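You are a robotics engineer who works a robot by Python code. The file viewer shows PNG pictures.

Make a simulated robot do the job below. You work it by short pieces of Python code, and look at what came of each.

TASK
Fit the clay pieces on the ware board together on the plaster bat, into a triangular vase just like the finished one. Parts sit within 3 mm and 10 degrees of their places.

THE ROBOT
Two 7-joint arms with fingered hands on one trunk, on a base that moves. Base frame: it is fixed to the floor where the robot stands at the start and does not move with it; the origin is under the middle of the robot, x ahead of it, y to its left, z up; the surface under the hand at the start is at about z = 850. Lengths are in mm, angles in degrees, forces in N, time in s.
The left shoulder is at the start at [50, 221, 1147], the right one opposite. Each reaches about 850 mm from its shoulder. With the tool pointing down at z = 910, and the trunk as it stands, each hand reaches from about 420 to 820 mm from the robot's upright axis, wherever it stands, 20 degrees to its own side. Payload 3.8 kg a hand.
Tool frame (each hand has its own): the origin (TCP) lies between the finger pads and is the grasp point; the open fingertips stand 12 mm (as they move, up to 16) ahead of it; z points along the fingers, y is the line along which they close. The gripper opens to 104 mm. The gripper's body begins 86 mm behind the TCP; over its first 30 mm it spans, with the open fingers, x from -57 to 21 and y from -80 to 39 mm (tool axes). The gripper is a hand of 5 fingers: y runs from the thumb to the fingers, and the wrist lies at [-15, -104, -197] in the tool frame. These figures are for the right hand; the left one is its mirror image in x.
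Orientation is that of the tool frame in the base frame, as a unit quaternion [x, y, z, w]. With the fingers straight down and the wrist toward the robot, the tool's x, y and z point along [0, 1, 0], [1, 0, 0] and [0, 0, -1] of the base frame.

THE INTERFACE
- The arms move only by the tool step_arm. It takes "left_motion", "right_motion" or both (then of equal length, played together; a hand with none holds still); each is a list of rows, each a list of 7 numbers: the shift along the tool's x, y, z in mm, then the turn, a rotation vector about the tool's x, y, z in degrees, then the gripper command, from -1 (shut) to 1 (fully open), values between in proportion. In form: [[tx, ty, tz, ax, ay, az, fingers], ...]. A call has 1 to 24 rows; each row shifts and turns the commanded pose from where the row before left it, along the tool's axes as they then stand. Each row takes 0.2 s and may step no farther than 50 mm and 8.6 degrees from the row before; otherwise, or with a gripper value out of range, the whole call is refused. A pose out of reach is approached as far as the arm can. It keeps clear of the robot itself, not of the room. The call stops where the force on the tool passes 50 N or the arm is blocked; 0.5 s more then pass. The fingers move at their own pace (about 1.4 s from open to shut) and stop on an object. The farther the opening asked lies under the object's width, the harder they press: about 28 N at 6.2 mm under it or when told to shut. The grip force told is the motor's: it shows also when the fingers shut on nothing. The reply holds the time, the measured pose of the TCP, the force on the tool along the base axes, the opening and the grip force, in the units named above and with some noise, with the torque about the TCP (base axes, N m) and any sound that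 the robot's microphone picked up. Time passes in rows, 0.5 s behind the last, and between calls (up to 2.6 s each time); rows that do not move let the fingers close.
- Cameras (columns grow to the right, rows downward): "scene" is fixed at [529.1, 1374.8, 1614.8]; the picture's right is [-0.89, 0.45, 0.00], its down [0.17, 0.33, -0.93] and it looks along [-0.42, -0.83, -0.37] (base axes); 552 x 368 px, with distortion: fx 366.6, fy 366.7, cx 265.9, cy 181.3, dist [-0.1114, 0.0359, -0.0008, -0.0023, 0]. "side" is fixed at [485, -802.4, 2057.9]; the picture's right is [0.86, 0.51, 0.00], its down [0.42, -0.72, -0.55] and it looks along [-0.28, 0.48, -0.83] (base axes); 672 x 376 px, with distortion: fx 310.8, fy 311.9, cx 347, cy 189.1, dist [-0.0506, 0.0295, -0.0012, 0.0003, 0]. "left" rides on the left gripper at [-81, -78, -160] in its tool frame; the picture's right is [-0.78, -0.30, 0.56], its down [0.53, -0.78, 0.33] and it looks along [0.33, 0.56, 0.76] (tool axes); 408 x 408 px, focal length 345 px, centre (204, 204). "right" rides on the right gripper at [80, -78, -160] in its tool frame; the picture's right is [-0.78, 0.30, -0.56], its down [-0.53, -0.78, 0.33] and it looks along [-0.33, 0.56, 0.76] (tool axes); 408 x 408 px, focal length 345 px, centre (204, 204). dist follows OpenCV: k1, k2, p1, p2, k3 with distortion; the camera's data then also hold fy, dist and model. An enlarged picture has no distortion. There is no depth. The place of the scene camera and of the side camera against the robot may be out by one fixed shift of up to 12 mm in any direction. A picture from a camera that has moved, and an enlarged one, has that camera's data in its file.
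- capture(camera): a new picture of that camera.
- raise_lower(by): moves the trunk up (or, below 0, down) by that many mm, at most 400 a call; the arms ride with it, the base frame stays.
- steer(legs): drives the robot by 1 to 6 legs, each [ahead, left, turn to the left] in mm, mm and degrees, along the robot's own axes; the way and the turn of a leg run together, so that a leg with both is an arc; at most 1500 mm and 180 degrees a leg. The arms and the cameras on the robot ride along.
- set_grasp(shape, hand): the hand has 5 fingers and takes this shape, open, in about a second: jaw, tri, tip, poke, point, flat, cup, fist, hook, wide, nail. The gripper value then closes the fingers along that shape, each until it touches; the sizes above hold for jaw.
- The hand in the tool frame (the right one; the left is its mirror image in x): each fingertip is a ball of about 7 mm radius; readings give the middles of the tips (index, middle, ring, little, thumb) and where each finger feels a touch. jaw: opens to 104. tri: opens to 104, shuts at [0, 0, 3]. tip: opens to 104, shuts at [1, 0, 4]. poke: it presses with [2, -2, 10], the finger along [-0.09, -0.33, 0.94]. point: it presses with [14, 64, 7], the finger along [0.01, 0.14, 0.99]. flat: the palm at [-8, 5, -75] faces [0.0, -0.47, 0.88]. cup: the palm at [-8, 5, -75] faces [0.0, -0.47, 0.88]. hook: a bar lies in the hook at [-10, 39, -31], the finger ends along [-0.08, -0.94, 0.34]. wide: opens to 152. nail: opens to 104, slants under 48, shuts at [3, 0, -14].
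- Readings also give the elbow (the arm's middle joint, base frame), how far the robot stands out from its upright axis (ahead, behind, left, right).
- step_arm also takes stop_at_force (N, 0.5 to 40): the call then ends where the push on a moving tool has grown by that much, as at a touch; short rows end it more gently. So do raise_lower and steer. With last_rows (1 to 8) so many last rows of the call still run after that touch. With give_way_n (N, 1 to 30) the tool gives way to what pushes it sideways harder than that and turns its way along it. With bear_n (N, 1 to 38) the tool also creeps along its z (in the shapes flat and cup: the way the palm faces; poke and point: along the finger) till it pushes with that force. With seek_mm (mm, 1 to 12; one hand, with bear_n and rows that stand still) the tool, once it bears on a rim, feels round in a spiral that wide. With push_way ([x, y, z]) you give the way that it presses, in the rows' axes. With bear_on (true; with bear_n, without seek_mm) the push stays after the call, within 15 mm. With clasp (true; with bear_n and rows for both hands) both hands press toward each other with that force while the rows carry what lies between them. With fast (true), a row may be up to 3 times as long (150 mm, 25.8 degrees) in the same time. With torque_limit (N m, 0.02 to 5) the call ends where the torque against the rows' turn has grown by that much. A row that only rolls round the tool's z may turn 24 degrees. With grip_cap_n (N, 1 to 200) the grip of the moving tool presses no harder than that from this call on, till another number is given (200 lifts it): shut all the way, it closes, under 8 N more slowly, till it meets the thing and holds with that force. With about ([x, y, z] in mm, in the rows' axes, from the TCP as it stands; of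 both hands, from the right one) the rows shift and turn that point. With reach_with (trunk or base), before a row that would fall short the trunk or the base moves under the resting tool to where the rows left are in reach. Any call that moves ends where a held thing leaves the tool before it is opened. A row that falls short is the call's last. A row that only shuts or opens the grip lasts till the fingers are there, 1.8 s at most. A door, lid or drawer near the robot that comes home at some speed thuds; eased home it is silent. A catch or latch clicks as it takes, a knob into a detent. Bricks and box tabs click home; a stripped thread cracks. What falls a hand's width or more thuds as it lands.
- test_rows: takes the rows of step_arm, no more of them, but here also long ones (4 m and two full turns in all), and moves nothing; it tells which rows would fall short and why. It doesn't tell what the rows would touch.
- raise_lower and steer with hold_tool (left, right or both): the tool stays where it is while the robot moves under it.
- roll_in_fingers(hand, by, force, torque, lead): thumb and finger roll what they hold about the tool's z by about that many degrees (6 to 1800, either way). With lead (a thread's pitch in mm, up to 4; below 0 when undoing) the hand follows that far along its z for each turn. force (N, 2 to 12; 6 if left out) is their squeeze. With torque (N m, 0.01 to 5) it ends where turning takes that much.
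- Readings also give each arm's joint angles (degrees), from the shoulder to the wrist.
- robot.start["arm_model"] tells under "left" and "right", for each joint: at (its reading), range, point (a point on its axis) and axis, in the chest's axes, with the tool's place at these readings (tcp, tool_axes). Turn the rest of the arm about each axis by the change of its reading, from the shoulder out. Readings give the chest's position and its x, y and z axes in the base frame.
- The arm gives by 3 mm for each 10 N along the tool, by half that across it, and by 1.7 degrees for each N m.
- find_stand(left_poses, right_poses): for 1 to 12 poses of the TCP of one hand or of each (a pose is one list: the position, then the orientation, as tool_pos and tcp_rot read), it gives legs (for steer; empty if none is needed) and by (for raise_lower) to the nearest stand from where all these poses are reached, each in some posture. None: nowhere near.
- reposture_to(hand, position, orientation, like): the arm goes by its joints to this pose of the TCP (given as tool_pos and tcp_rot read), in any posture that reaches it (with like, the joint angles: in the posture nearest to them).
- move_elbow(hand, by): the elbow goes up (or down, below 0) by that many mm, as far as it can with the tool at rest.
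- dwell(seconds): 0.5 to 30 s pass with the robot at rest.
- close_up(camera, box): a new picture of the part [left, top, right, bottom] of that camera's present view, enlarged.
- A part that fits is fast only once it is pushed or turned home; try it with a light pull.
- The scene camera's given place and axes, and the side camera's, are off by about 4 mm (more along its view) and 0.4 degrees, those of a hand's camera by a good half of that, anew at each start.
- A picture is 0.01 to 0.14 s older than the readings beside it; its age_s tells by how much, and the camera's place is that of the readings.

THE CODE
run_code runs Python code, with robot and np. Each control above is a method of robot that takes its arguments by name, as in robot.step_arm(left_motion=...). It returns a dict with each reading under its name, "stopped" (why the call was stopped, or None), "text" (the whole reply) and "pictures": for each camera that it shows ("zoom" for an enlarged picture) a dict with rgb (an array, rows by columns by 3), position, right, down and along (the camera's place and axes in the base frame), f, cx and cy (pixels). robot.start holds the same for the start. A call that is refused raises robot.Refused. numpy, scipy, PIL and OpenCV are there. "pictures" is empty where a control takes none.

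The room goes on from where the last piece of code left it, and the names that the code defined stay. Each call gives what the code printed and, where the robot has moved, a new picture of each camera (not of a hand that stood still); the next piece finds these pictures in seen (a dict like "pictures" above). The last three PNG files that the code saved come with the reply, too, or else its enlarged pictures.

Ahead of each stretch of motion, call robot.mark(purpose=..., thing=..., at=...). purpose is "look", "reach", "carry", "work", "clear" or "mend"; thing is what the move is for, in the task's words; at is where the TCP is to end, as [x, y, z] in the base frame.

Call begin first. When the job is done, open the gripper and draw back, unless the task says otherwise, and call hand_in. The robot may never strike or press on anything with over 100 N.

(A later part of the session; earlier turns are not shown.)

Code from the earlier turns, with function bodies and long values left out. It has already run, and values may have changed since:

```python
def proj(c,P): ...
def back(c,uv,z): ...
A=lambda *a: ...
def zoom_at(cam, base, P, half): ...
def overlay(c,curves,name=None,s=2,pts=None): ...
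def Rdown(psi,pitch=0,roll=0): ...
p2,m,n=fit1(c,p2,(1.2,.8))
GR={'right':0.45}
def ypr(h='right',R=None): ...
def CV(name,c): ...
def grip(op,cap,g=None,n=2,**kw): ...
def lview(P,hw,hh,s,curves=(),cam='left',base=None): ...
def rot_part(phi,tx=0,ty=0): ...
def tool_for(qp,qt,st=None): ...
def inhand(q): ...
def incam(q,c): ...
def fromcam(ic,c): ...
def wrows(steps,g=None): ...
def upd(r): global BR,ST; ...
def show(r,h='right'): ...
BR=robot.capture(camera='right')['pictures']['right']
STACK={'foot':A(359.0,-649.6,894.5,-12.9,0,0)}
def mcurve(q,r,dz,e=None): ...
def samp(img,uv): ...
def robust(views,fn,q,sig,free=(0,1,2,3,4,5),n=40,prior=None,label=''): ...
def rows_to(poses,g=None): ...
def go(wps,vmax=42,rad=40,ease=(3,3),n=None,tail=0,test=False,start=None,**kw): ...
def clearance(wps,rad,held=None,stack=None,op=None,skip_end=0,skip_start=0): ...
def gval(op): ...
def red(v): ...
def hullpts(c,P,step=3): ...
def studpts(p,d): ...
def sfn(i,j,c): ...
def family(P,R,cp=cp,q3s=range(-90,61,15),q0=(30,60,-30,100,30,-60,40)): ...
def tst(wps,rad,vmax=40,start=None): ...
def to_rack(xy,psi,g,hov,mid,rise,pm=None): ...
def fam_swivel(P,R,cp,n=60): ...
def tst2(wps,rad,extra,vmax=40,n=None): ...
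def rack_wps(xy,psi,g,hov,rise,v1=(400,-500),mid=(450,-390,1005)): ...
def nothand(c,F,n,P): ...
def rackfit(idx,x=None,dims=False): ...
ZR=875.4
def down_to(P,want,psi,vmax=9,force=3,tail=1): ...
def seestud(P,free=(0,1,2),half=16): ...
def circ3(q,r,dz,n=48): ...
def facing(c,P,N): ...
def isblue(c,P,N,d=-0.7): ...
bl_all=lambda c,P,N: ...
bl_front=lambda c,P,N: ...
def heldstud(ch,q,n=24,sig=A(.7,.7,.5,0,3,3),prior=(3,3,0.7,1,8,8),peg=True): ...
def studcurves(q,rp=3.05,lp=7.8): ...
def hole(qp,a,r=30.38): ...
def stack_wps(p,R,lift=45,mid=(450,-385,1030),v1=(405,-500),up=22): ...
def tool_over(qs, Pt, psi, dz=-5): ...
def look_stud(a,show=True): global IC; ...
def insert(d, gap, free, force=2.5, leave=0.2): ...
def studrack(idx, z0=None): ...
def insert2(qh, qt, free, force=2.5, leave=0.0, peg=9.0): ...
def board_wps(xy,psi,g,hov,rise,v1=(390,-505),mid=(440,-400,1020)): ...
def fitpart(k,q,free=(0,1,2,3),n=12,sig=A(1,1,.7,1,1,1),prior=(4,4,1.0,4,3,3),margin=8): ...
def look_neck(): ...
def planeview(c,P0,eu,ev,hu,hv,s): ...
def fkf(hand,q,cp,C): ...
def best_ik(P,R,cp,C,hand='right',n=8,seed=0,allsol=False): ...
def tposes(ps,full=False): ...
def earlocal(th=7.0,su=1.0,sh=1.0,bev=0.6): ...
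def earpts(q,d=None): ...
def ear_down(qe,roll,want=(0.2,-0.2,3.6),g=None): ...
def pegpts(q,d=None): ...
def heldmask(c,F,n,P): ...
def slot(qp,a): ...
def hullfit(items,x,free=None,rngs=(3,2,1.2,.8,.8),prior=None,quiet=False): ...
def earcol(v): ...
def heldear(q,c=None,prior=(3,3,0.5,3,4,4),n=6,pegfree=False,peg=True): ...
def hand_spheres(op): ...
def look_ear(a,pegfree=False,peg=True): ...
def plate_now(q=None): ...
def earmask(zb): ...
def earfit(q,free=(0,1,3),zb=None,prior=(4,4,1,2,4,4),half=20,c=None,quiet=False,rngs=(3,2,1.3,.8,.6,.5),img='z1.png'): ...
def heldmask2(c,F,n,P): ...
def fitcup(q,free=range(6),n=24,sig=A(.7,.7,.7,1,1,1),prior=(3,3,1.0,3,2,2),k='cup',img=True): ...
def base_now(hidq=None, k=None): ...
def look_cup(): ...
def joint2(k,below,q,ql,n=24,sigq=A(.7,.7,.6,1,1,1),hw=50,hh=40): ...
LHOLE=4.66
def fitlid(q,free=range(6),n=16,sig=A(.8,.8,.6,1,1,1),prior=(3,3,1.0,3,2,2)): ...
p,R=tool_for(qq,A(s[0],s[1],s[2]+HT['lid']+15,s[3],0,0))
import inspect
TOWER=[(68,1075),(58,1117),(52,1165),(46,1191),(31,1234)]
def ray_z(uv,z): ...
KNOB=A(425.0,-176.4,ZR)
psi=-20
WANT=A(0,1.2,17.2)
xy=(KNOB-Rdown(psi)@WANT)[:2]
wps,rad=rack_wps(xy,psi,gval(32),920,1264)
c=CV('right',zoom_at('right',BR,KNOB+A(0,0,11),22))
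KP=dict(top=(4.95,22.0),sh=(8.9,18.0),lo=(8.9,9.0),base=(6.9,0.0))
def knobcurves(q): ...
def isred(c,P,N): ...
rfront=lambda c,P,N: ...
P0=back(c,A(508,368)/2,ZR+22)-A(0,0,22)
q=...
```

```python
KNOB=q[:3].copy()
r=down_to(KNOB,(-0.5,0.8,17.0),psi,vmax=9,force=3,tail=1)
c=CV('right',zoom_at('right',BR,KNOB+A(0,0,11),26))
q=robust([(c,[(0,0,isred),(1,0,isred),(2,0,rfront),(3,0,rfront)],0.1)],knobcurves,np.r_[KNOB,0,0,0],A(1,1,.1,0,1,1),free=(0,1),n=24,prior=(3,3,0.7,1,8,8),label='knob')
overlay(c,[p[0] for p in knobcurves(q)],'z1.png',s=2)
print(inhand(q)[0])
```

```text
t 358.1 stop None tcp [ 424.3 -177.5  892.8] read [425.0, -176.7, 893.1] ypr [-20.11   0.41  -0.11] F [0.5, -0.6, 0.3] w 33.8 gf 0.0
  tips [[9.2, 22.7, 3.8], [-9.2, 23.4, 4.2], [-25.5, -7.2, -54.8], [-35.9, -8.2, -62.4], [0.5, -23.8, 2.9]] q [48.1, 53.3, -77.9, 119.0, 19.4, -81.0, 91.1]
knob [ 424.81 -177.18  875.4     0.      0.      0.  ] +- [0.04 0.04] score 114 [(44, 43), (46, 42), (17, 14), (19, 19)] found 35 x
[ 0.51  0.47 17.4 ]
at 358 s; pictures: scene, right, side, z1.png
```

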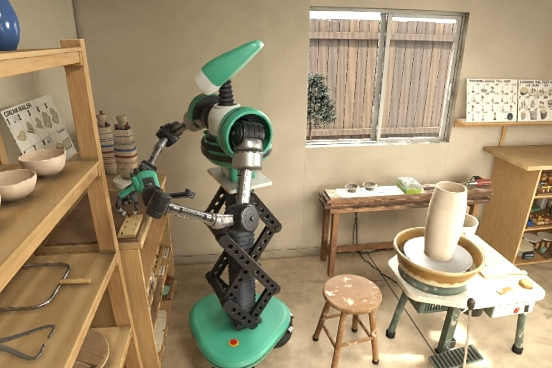

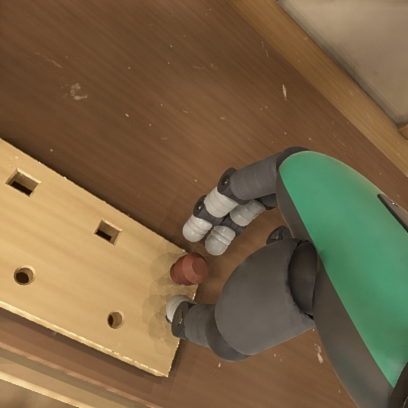

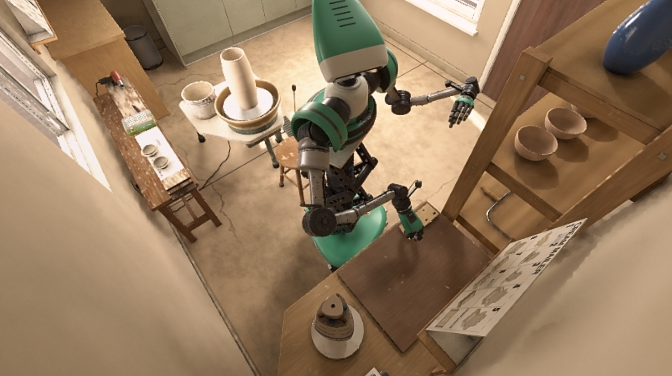

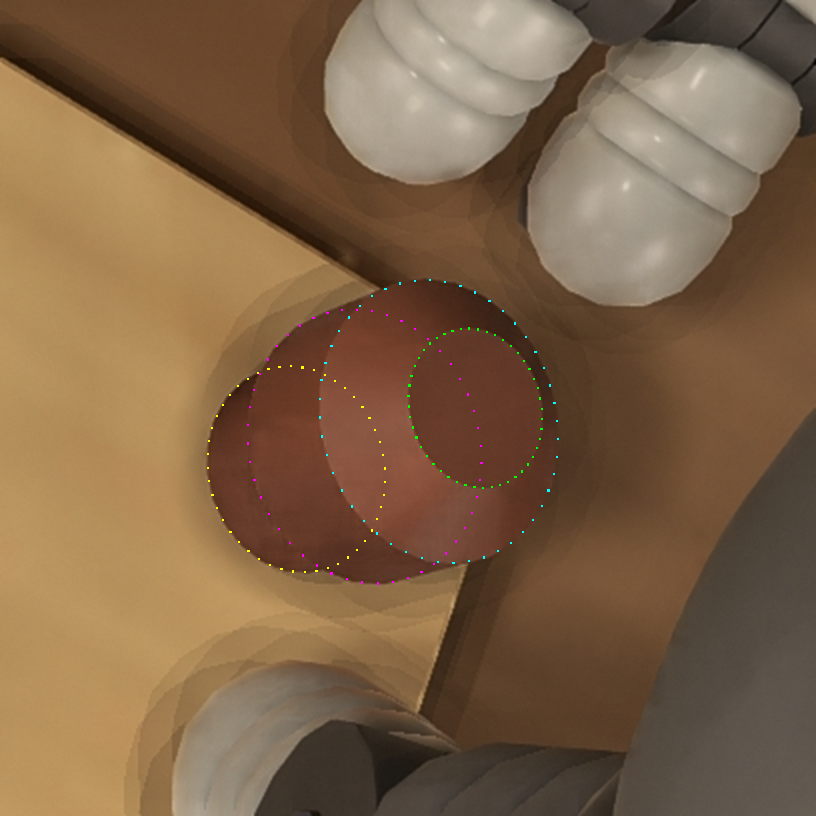

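```python
KNOB=q[:3].copy()
r=grip(0,9,g=-1,n=1)
print(r['text'][:900])
c=CV('right',zoom_at('right',BR,KNOB+A(0,0,11),22))
q=robust([(c,[(0,0,isred),(1,0,isred),(2,0,rfront),(3,0,rfront)],0.1)],knobcurves,np.r_[KNOB,0,0,0],A(1,1,.1,0,2,2),free=(0,1,4,5),n=24,prior=(3,3,0.7,1,8,8),label='knob')
overlay(c,[p[0] for p in knobcurves(q)],'z1.png',s=2)
print(inhand(q)[0])
```

```text
t 359.8 stop None tcp [ 423.9 -177.1  893. ] read [424.6, -176.3, 893.3] ypr [-20.12   0.38  -0.11] F [0.03, -0.04, 0.2] w 11.0 gf 6.8
  tips [[8.6, 11.1, 3.7], [-9.2, 10.3, 3.9], [-25.6, -7.2, -55.2], [-35.9, -8.2, -62.4], [-0.2, -16.4, 3.5]] q [48.0, 53.3, -77.9, 119.1, 19.3, -81.1, 91.2]
  > right_touch: [[6.4, 5.6, 4.5], [-4.4, 6.5, 3.9], -, -, [-0.2, -10.1, 2.6]]
clock: 359.8
left_tool_pos: [378.3, 219.7, 1149.2]
left_tcp_rot: [0.899, 0.016, 0.01, 0.438]
left_force: [0.0, -0.4, 0.2]
left_mean force: [-0.05, -0.04, 0.14]
left_ft_torque: [-0.01, 0.01, -0.02]
left_gripper_width: 103.7
left_finger_force: 0.0
left_shape: jaw
left_fingertips: [[-6.0, 58.0, 3.1], [11.3, 58.9, 3.6], [28.3, 59.8, -0.2], [42.4, 57.3, -19.2], [-0.1, -58.9, 2.5]]
left_joint angles: [15.3, 24.4, 20.4, 101.5, 116.8, -102.0, -57.6]
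left_elbow: [105.5, 351.0, 1037.9]
right_tool_pos: [424.6, -176.3, 893.3]
right_tcp_rot: [0.82, 0.572, -0.003, -0.003]
right_force: [-0.7, -0.7, -0.4]
right_mean force: [0.03, -0.04, 0.2]
right_ft_torque: [0.02, -0.02, 0.03]
right_gripper_width: 11.0
right_finger_force: 6.8
right_shape: tri
right_fingertips: [[8.6, 11.1, 3.7], [-9.2, 10.3, 3.9], [-25.6, -7.2, -55.2], [-35.9, -8.2, -62.4], [-0.2, -16.4, 3.5]]
right_touch: [[6.4, 5.6, 4.5], [-4.4, 6.5,
knob [ 423.53 -177.13  875.4     0.     -1.86   -4.72] +- [0.13 0.1  0.33 0.4 ] score 94 [(45, 45), (33, 29), (14, 13), (17, 17)] found 34 x
[-0.08 -0.22 17.64]
at 360 s; pictures: scene, right, side, z1.png
```

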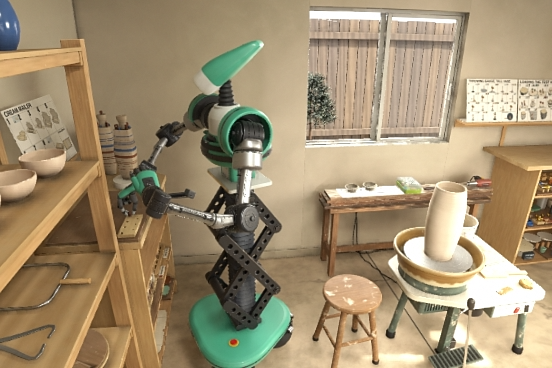

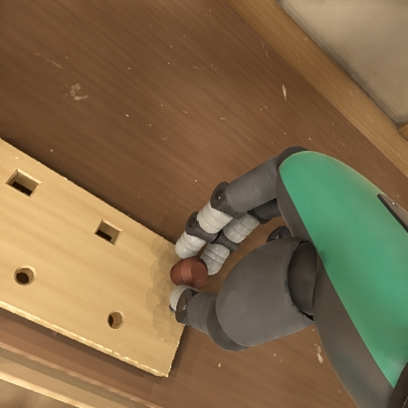

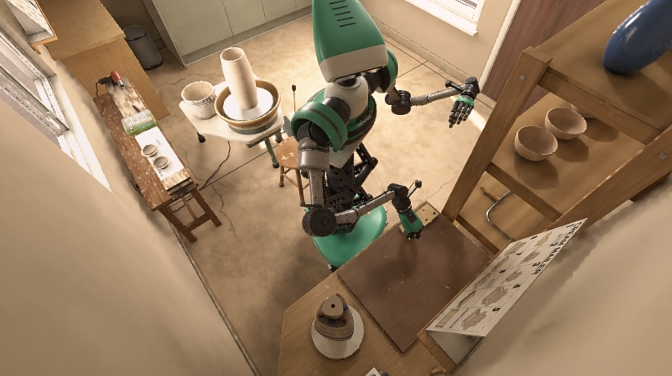

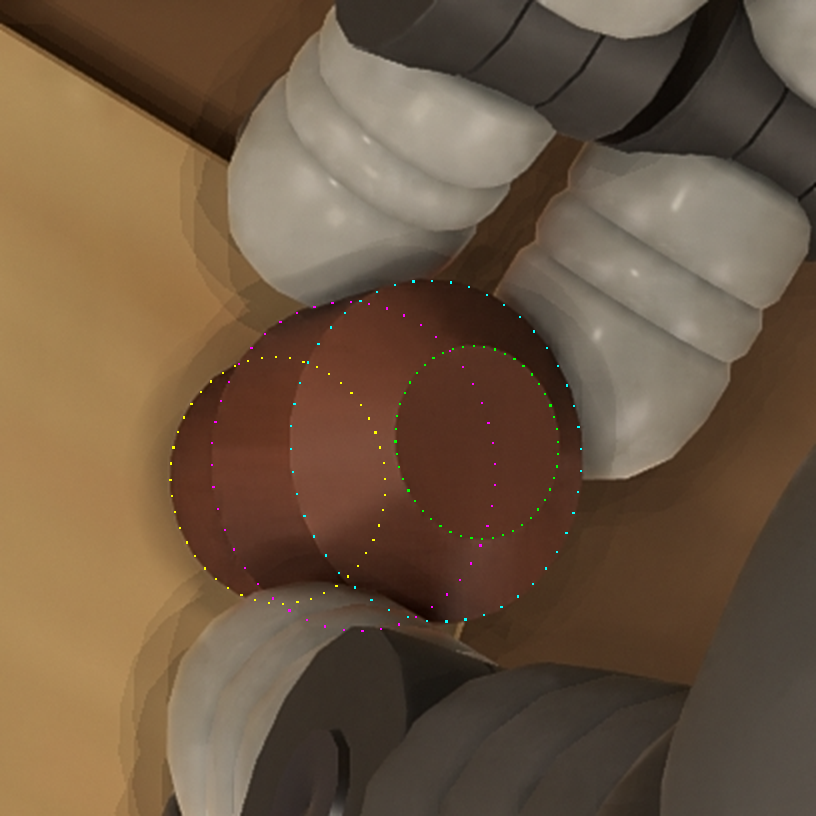

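```python
IC=incam(q,c) if True else None
robot.mark(purpose='carry',thing='knob',at=[357.5,-653.0,1250.5])
r=upd(robot.step_arm(right_motion=wrows([(0,0,2),(0,0,4),(0,0,6),(0,0,8),(0,0,8)],GR['right']),stop_at_force=8)); show(r)
q=fromcam(IC,CV('right',BR))
c=CV('right',zoom_at('right',BR,q[:3]+A(0,0,6),22))
q=robust([(c,[(0,0,isred),(1,0,isred),(2,0,rfront),(3,0,rfront)],0.1)],knobcurves,q,A(.6,.6,.3,0,3,3),free=(0,1,2,4,5),n=24,prior=(3,3,0.7,1,8,8),label='knob')
overlay(c,[p[0] for p in knobcurves(q)],'z1.png',s=2)
print(inhand(q))
```

```text
t 361.5 stop None tcp [ 423.5 -176.3  922.1] read [423.7, -178.3, 921.7] ypr [-20.26   0.35  -0.11] F [0.9, -0.4, -0.1] w 10.4 gf 5.9
  tips [[8.7, 9.5, 4.5], [-9.1, 8.6, 3.1], [-26.1, -5.1, -64.9], [-36.9, -4.9, -70.4], [-0.2, -16.4, 3.5]] q [50.8, 54.7, -77.0, 122.3, 22.7, -83.7, 90.4]
  > right_touch: [[6.7, 6.3, 3.4], [-5.3, 5.0, 3.8], -, -, [-0.1, -10.9, 3.1]]
knob [ 422.82 -176.42  904.96   -0.14   -2.72   -2.33] +- [0.21 0.3  0.53 0.38 0.52] score 83 [(43, 42), (25, 23), (12, 11), (15, 11)] found 36 x
(array([-0.35, -0.49, 17.12]), array([[ 0.34,  0.94,  0.03],
       [ 0.94, -0.34, -0.06],
       [-0.05,  0.05, -1.  ]]))
at 362 s; pictures: scene, right, side, z1.png
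```

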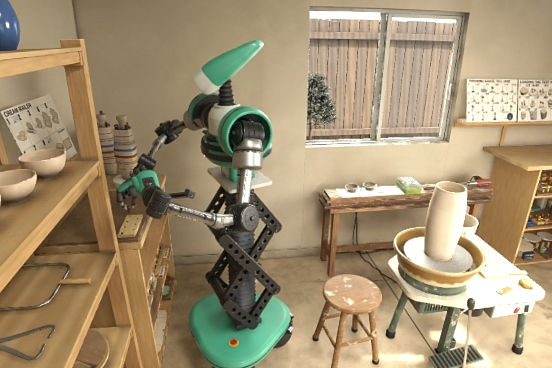

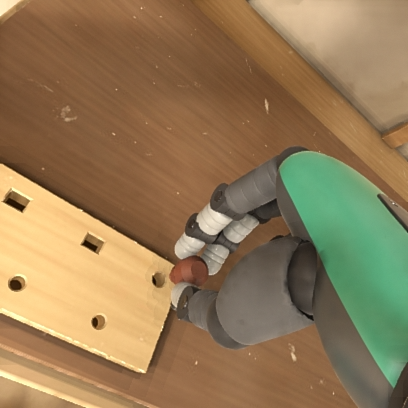

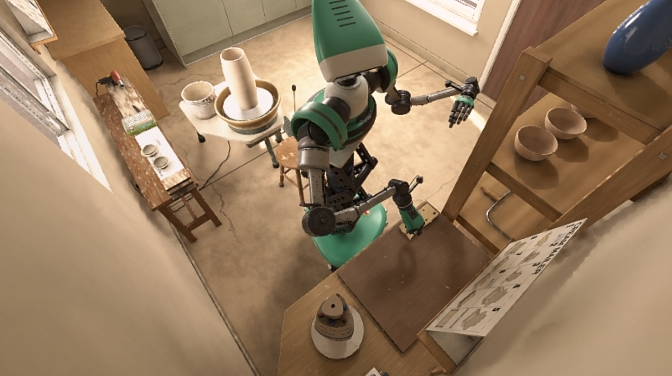

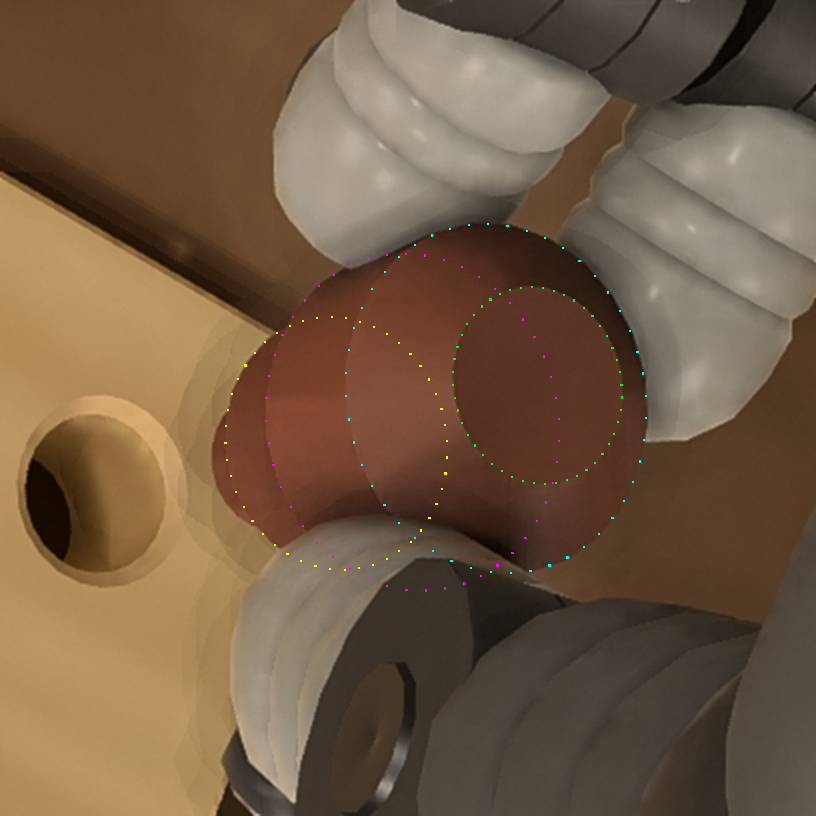

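```python
IC=incam(q,c); QK=q.copy()
qt=A(*STACK['lid'][:2],STACK['lid'][2]+18.5,q[3]+12,0,0)
p,R=tool_for(q,qt); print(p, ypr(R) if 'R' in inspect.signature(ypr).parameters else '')
wps,rad=stack_wps(p,R,lift=25,up=14)
print(clearance(wps,rad,held=(A(0,0,0),9,28),stack=TOWER,op=40))
p2,R2=tool_for(q,qt-A(0,0,19,0,0,0))
print(tst2(wps,rad,[(p2,R2)])[:2])
for w in wps: print(w[0],w[2])
```

```text
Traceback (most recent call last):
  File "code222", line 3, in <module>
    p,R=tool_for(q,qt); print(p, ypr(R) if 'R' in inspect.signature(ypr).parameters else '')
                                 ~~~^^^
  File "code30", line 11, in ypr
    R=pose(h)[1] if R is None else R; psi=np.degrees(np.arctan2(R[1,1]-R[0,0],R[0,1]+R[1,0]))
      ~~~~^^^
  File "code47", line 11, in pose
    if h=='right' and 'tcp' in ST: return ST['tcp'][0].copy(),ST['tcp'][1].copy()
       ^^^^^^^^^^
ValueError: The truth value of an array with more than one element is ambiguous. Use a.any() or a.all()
at 362 s; pictures: none, as the robot has not moved
```

```python
p,R=tool_for(q,qt); print(p, ypr(R=R))
wps,rad=stack_wps(p,R,lift=25,up=14)
print(clearance(wps,rad,held=(A(0,0,0),9,28),stack=TOWER,op=40))
p2,R2=tool_for(q,qt-A(0,0,19,0,0,0))
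print(tst2(wps,rad,[(p2,R2)])[:2])
for w in wps: print(w[0],w[2])
```

```text
[ 359.09 -653.36 1268.96] [-8.25  3.48  1.64]
{'shelf': 136, 'post': 107, 'rail': 107, 'model': 129, 'stack': 21}
(20, 'every row is in reach')
[ 423.51 -176.27  947.07] -1
[ 450. -385. 1030.] -1
[ 405.   -500.   1284.96] -1
[ 359.09 -653.36 1282.96] -1
[ 359.09 -653.36 1268.96] -1
at 362 s; pictures: scene, side
```

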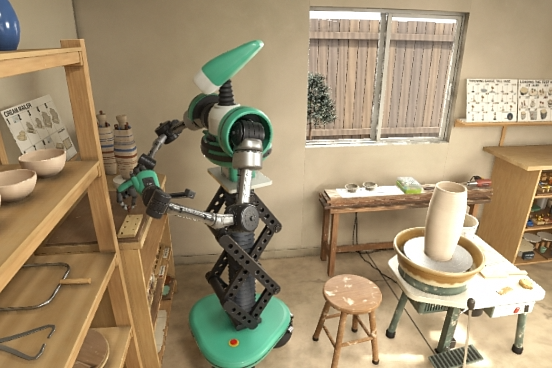

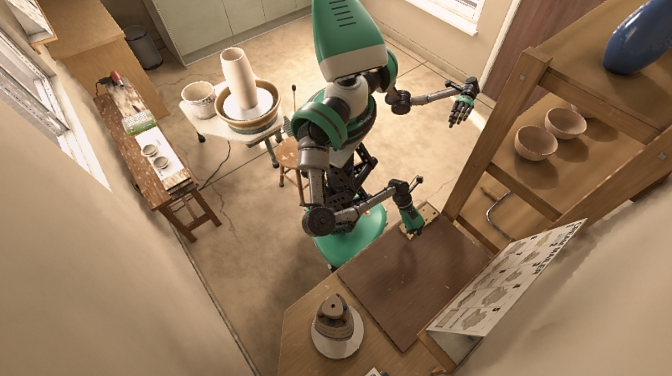

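```python
r=go(wps,vmax=38,rad=rad,tail=1)
q=fromcam(IC,CV('right',BR))
c=CV('right',zoom_at('right',BR,q[:3]+A(0,0,6),18))
q=robust([(c,[(0,0,isred),(1,0,isred),(2,0,rfront),(3,0,rfront)],0.1)],knobcurves,q,A(.6,.6,.3,0,3,3),free=(0,1,2,4,5),n=24,prior=(3,3,0.7,1,8,8),label='knob')
print(inhand(q)[0])
ql,ch=fitlid(STACK['lid'],sig=A(1.5,1.5,1,1,.5,.5),prior=(4,4,1.0,3,.5,.5),n=24)
overlay(c,[p[0] for p in knobcurves(q)],'z3.png',s=2)
lview(STACK['lid'][:3]+A(0,0,14),40,30,16,[p[0] for p in knobcurves(q)]+[mcurve(ql,27,0)[0]]).save('z2.png')
print('knob - lid',q[:3]-ql[:3])
```

```text
t 366.3 stop None tcp [ 362.9 -654.  1268.4] read [361.7, -654.0, 1268.0] ypr [-8.09  3.39  1.53] F [0.5, 0.6, 0.0] w 11.0 gf 6.2
  tips [[8.7, 9.5, 4.5], [-8.9, 9.6, 4.2], [-23.8, -4.4, -65.1], [-36.9, -4.9, -70.4], [0.4, -15.1, 2.6]] q [70.1, 94.0, -35.5, 70.7, 90.3, -89.3, -14.0]
  > right_touch: [[5.1, 7.1, 3.9], [-5.6, 6.1, 3.6], -, -, [0.0, -9.8, 3.1]]
knob [ 361.58 -653.5  1251.61   12.02    2.79    2.52] +- [0.23 0.25 0.54 0.36 0.49] score 81 [(45, 37), (26, 21), (12, 11), (14, 14)] found 34 x
[-0.11 -0.36 16.82]
lid [ 358.35 -652.04 1233.36   -5.86    0.38    0.13] +- [0.08 0.12 0.34 0.34 0.29 0.3 ] score 113 [(75, 56), (48, 42), (28, 25)] found 31 x
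in tool [ 0.39 -2.67 35.26] dphi 2.2349787615129557
knob - lid [ 3.23 -1.45 18.25]
at 366 s; pictures: scene, right, side, z1.png, z3.png, z2.png
```

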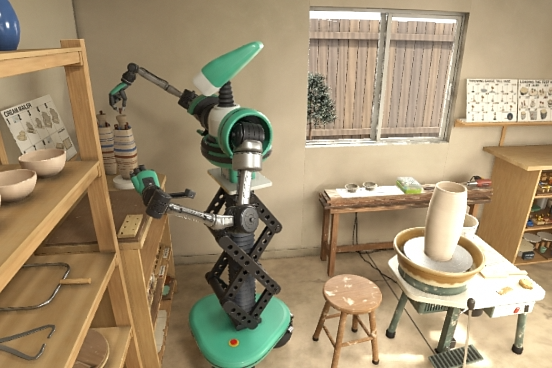

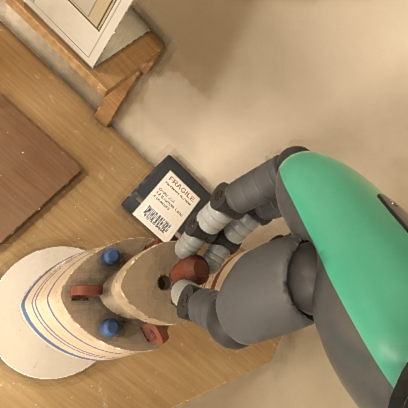

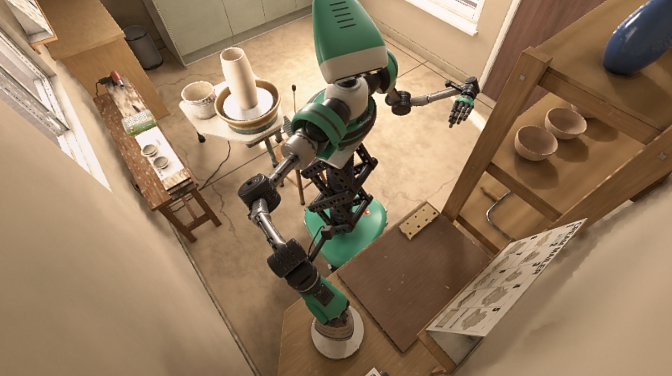

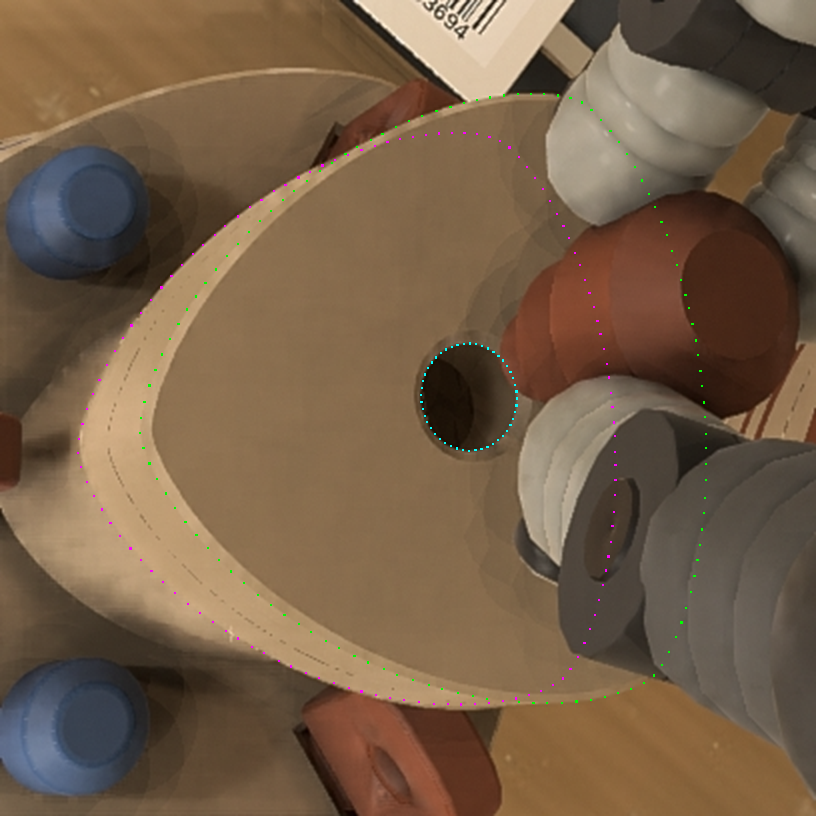

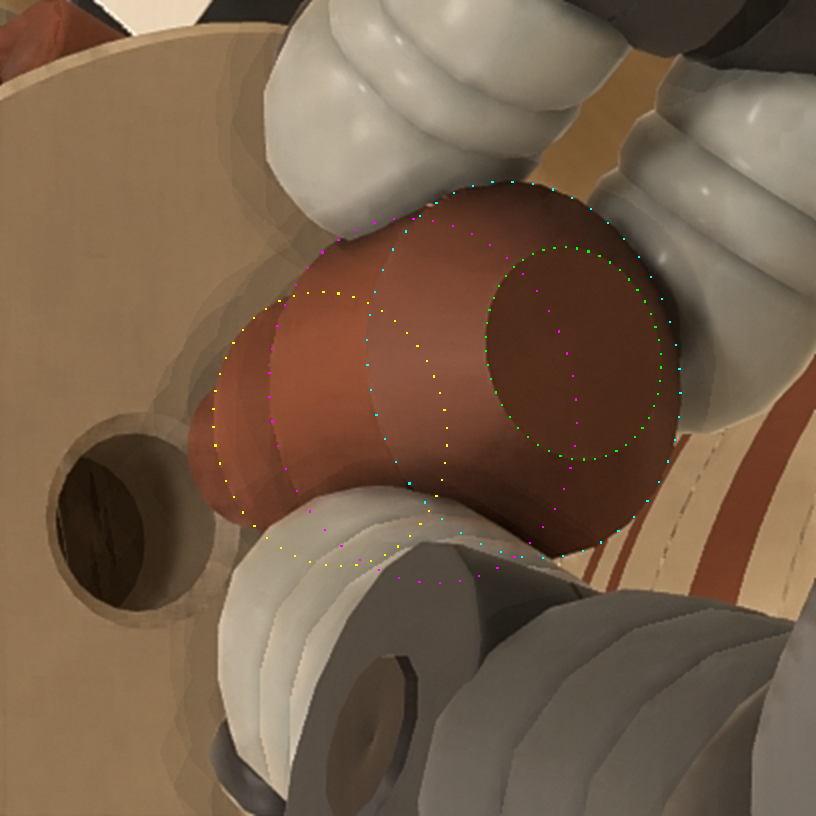

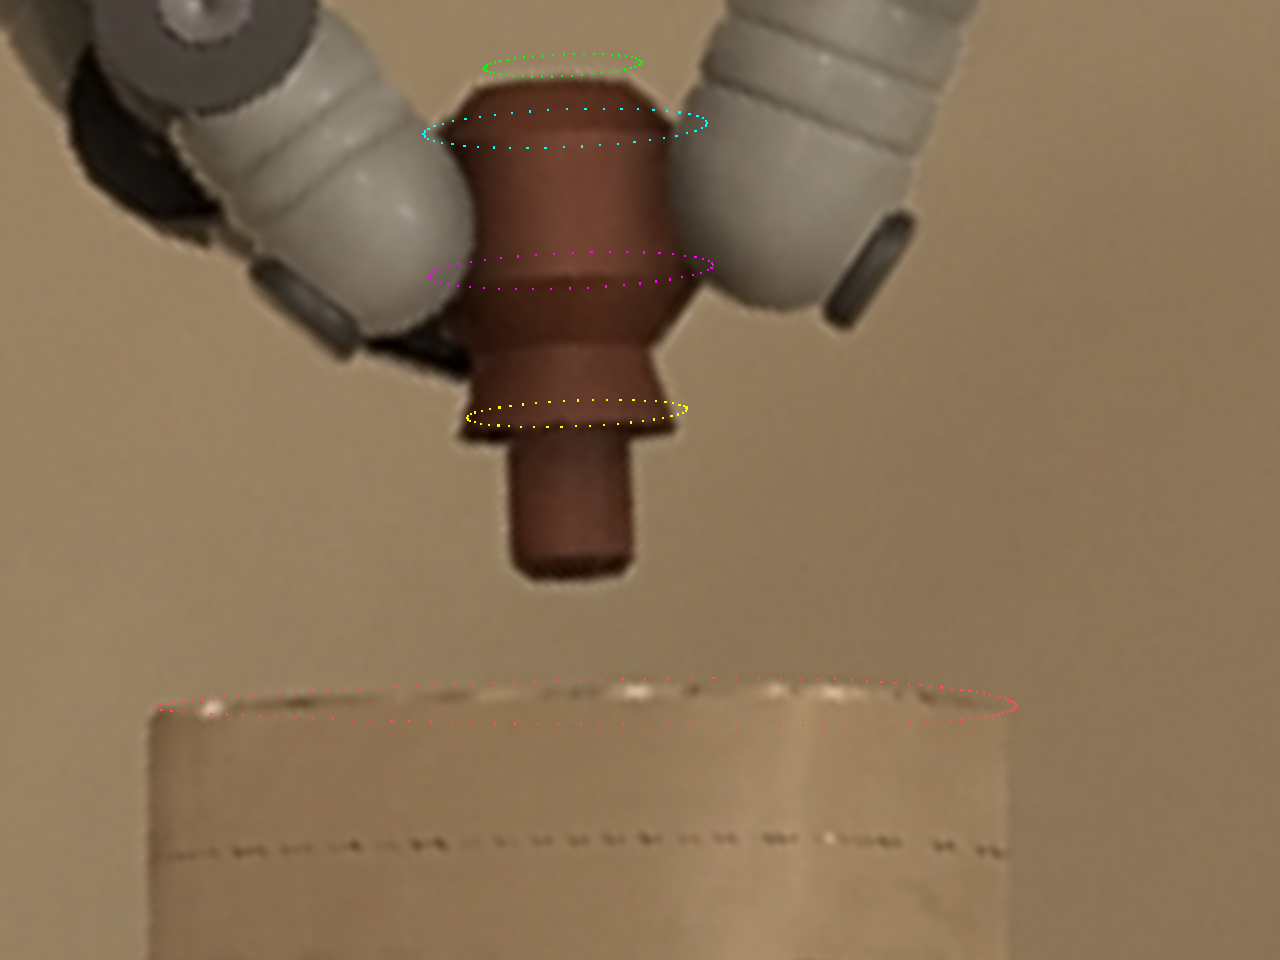

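```python
cc=CV('right',BR); ray=(q[:3]+A(0,0,10)-cc['position']); ray/=-ray[2]
q2=q.copy(); q2[:3]+=0.5*ray; print(q2[:3]-ql[:3])
IC=incam(q2,c)
tgt=A(ql[0],ql[1],ql[2]+12.0,q2[3],0,0)
tg=q2+(tgt-q2)*A(.85,.85,1,1,.8,.8)
ps=[tool_for(q2,q2+(tg-q2)*A(k,k,kz,k,k,k)) for k,kz in [(0.35,0.25),(0.75,0.6),(1,0.9),(1,1)]]
r=upd(robot.step_arm(right_motion=rows_to(ps),stop_at_force=2.5)); show(r)
def knobcurves(q): return [circ3(q,*KP['top']),circ3(q,*KP['sh']),circ3(q,*KP['lo']),circ3(q,*KP['base']),circ3(q,3.8,-7.8,32)]
def lookknob():
    q=fromcam(IC,CV('right',BR))
    c=CV('right',zoom_at('right',BR,q[:3]+A(0,0,4),18))
    q=robust([(c,[(0,0,isred),(1,0,isred),(2,0,rfront),(3,0,rfront)],0.1)],knobcurves,q,A(.5,.5,.1,0,2,2),free=(0,1,4,5),n=20,prior=(3,3,0.7,1,8,8),label='knob')
    ql,ch=fitlid(STACK['lid'],sig=A(1.5,1.5,1,1,.5,.5),prior=(4,4,1.0,3,.5,.5),n=24)
    overlay(c,[p[0] for p in knobcurves(q)]+[circ3(ql,LHOLE,0)[0]],'z3.png',s=2)
    lview(STACK['lid'][:3]+A(0,0,12),40,30,16,[p[0] for p in knobcurves(q)]+[mcurve(ql,27,0)[0]]).save('z2.png')
    tip=q[:3]+rot_part(*q[3:6])@A(0,0,-9)
    print('knob - lid',q[:3]-ql[:3],'tip - hole',tip-ql[:3]); return q,ql,c
q,ql,c=lookknob()
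```

```text
[ 3.38 -1.7  17.75]
t 367.9 stop None tcp [ 357.6 -652.6 1262.6] read [357.0, -653.8, 1261.6] ypr [-8.06  0.99 -0.08] F [1.2, -0.7, 0.1] w 11.1 gf 6.6
  tips [[8.7, 9.5, 4.5], [-8.9, 9.6, 4.2], [-23.8, -4.4, -65.1], [-36.9, -4.9, -70.4], [0.4, -15.1, 2.6]] q [69.3, 100.1, -40.9, 76.2, 96.0, -82.1, -13.4]
  > right_touch: [[5.6, 7.0, 4.1], [-5.4, 5.4, 4.5], -, -, [-0.7, -10.1, 3.1]]
knob [ 356.98 -653.07 1245.3    12.07    1.28    0.55] +- [0.16 0.11 0.36 0.47] score 81 [(43, 35), (28, 25), (13, 11), (15, 14)] found 30 x
lid [ 356.89 -652.78 1233.66   -6.01    0.16    0.21] +- [0.12 0.16 0.4  0.44 0.33 0.3 ] score 77 [(65, 44), (40, 24), (29, 24)] found 13 x
in tool [-0.24 -0.14 28.93] dphi 2.0503522245805756
knob - lid [ 0.09 -0.29 11.63] tip - hole [ 0.   -0.08  2.63]
at 368 s; pictures: scene, right, side, z1.png, z3.png, z2.png
```

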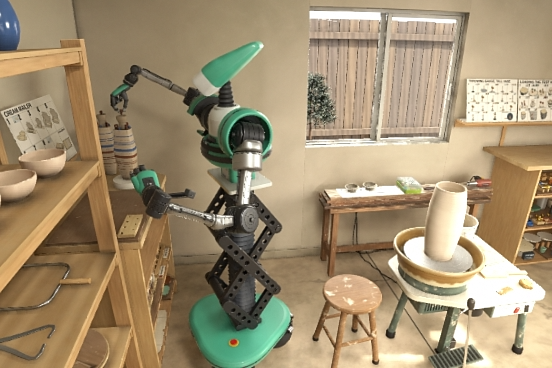

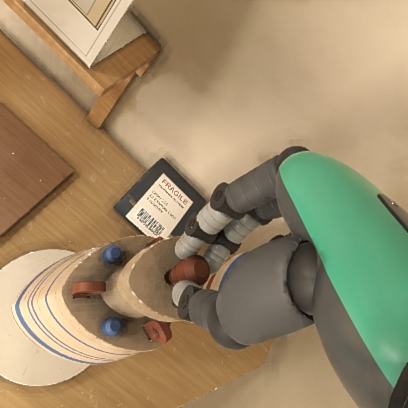

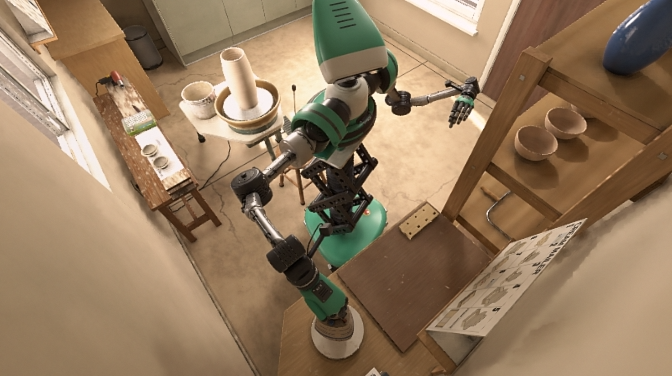

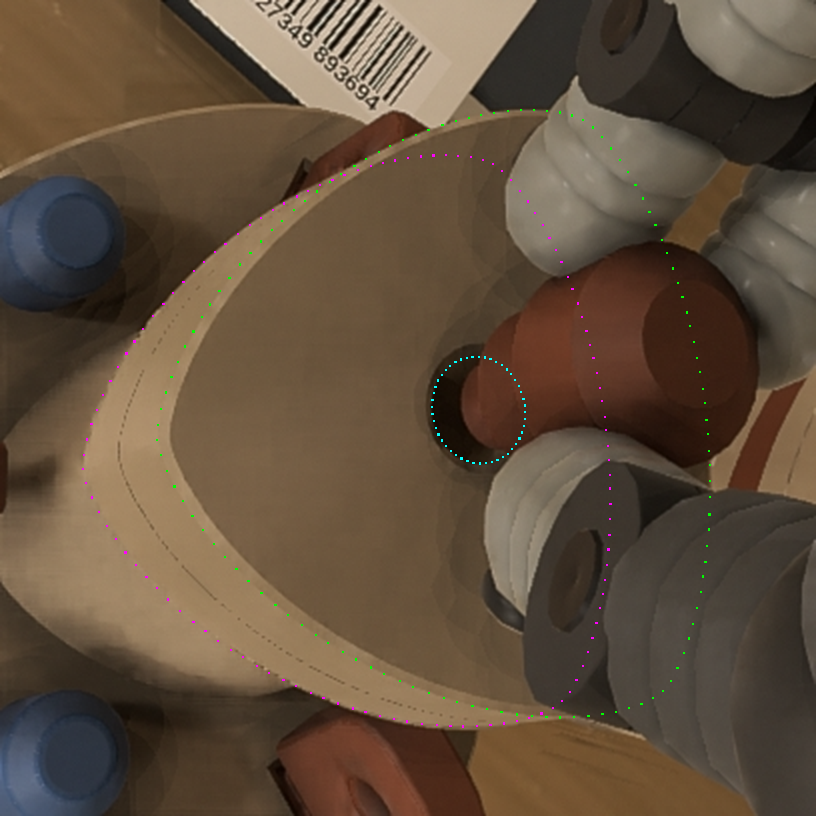

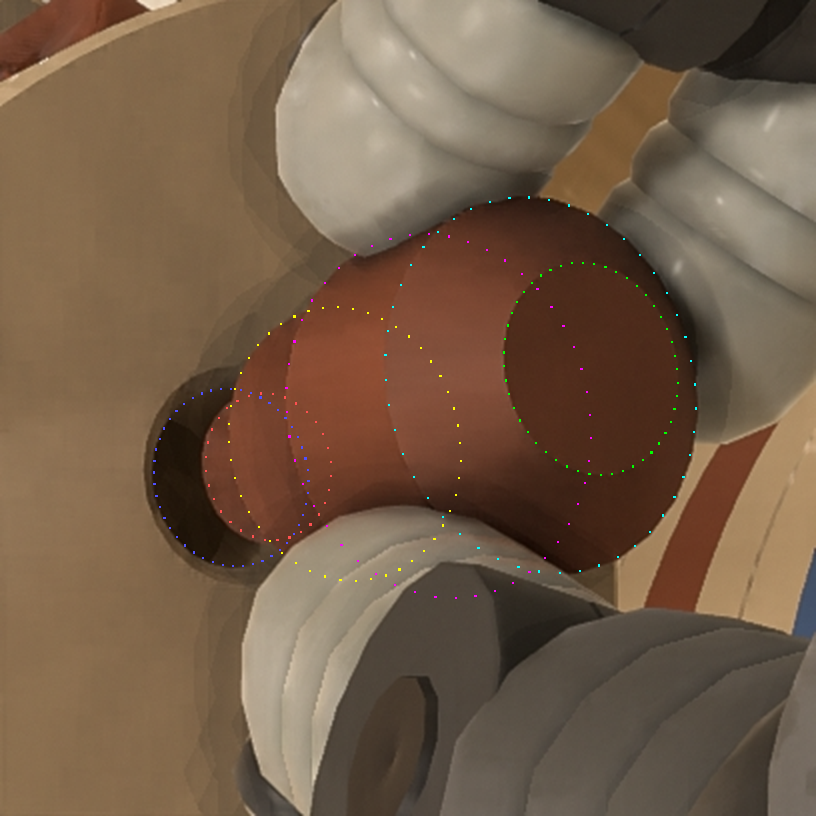

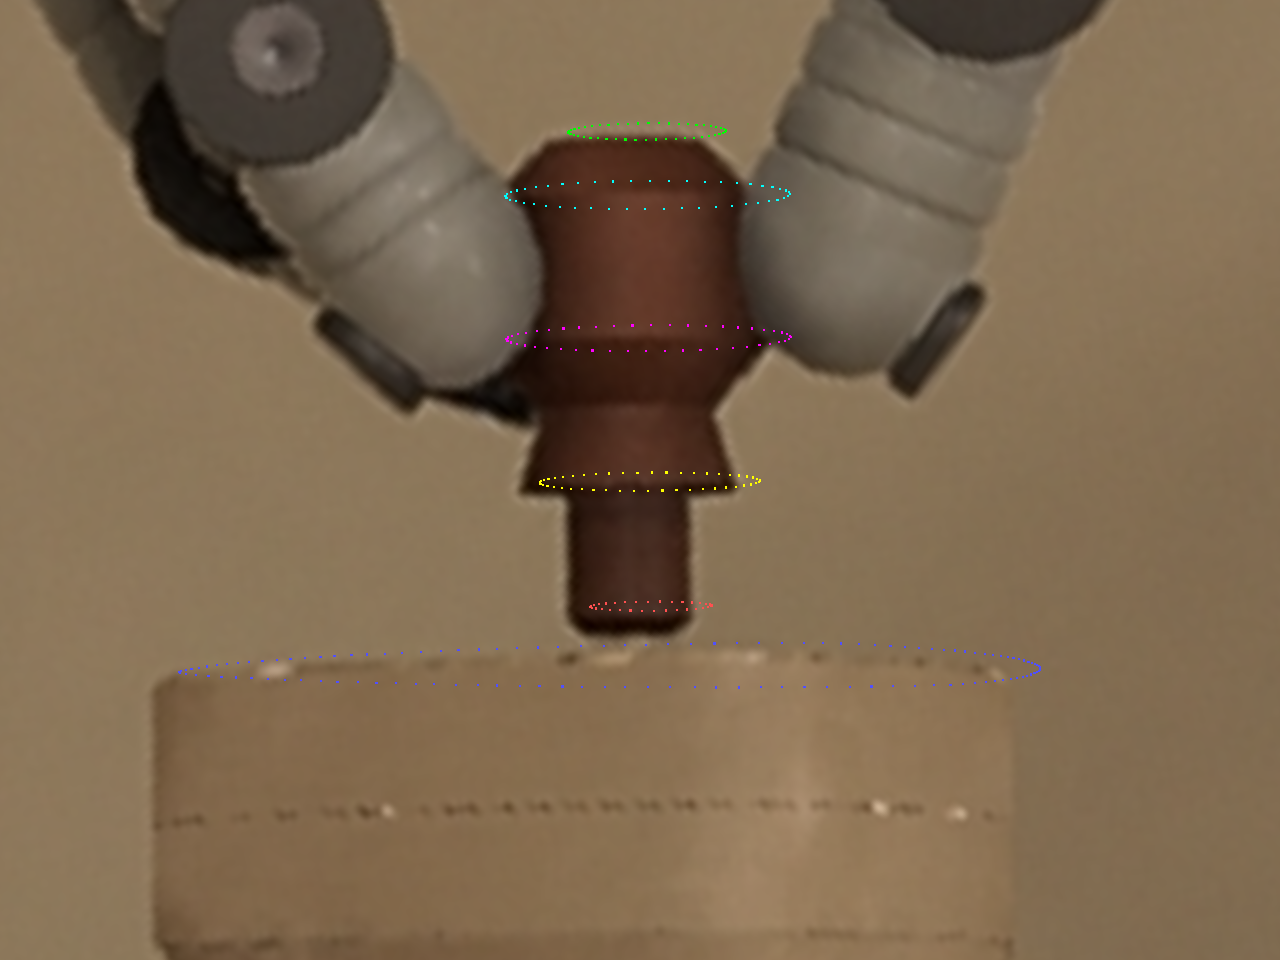

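```python
IC=incam(q,c)
qt=A(q[0]-0.0,q[1]+0.15,ql[2],q[3],0.5,0.3)
r=insert2(q,qt,2.6,force=2.5,leave=0.1)
q,ql,c=lookknob()
lview(STACK['lid'][:3]+A(0,0,2),40,30,16).save('z2.png')
```

```text
t 370.1 stop None tcp [ 357.1 -652.3 1250.1] read [356.5, -652.6, 1250.5] ypr [-7.98  0.72 -0.68] F [1.2, 0.2, -0.2] w 11.1 gf 6.0
  tips [[8.7, 9.5, 4.5], [-8.9, 9.6, 4.2], [-23.8, -4.4, -65.1], [-36.9, -4.9, -70.4], [0.4, -15.1, 2.6]] q [69.1, 102.5, -44.4, 78.5, 98.0, -78.4, -13.3]
  > right_touch: [[4.7, 7.0, 3.7], [-5.5, 5.2, 3.1], -, -, [-0.8, -10.7, 2.0]]
knob [ 356.6  -653.07 1232.8    12.16    0.59    0.38] +- [0.16 0.11 0.35 0.48] score 80 [(43, 37), (27, 21), (12, 12), (15, 15)] found 30 x
lid [ 358.85 -653.6  1232.74  -11.93    0.25   -0.33] +- [0.13 0.16 0.37 0.5  0.33 0.38] score 56 [(51, 20), (32, 16), (40, 30)] found 7 x
in tool [-0.79  2.1  17.34] dphi -3.9434940064210524
knob - lid [-2.25  0.53  0.06] tip - hole [-2.31  0.62 -8.94]
at 370 s; pictures: scene, right, side, z1.png, z3.png, z2.png
```

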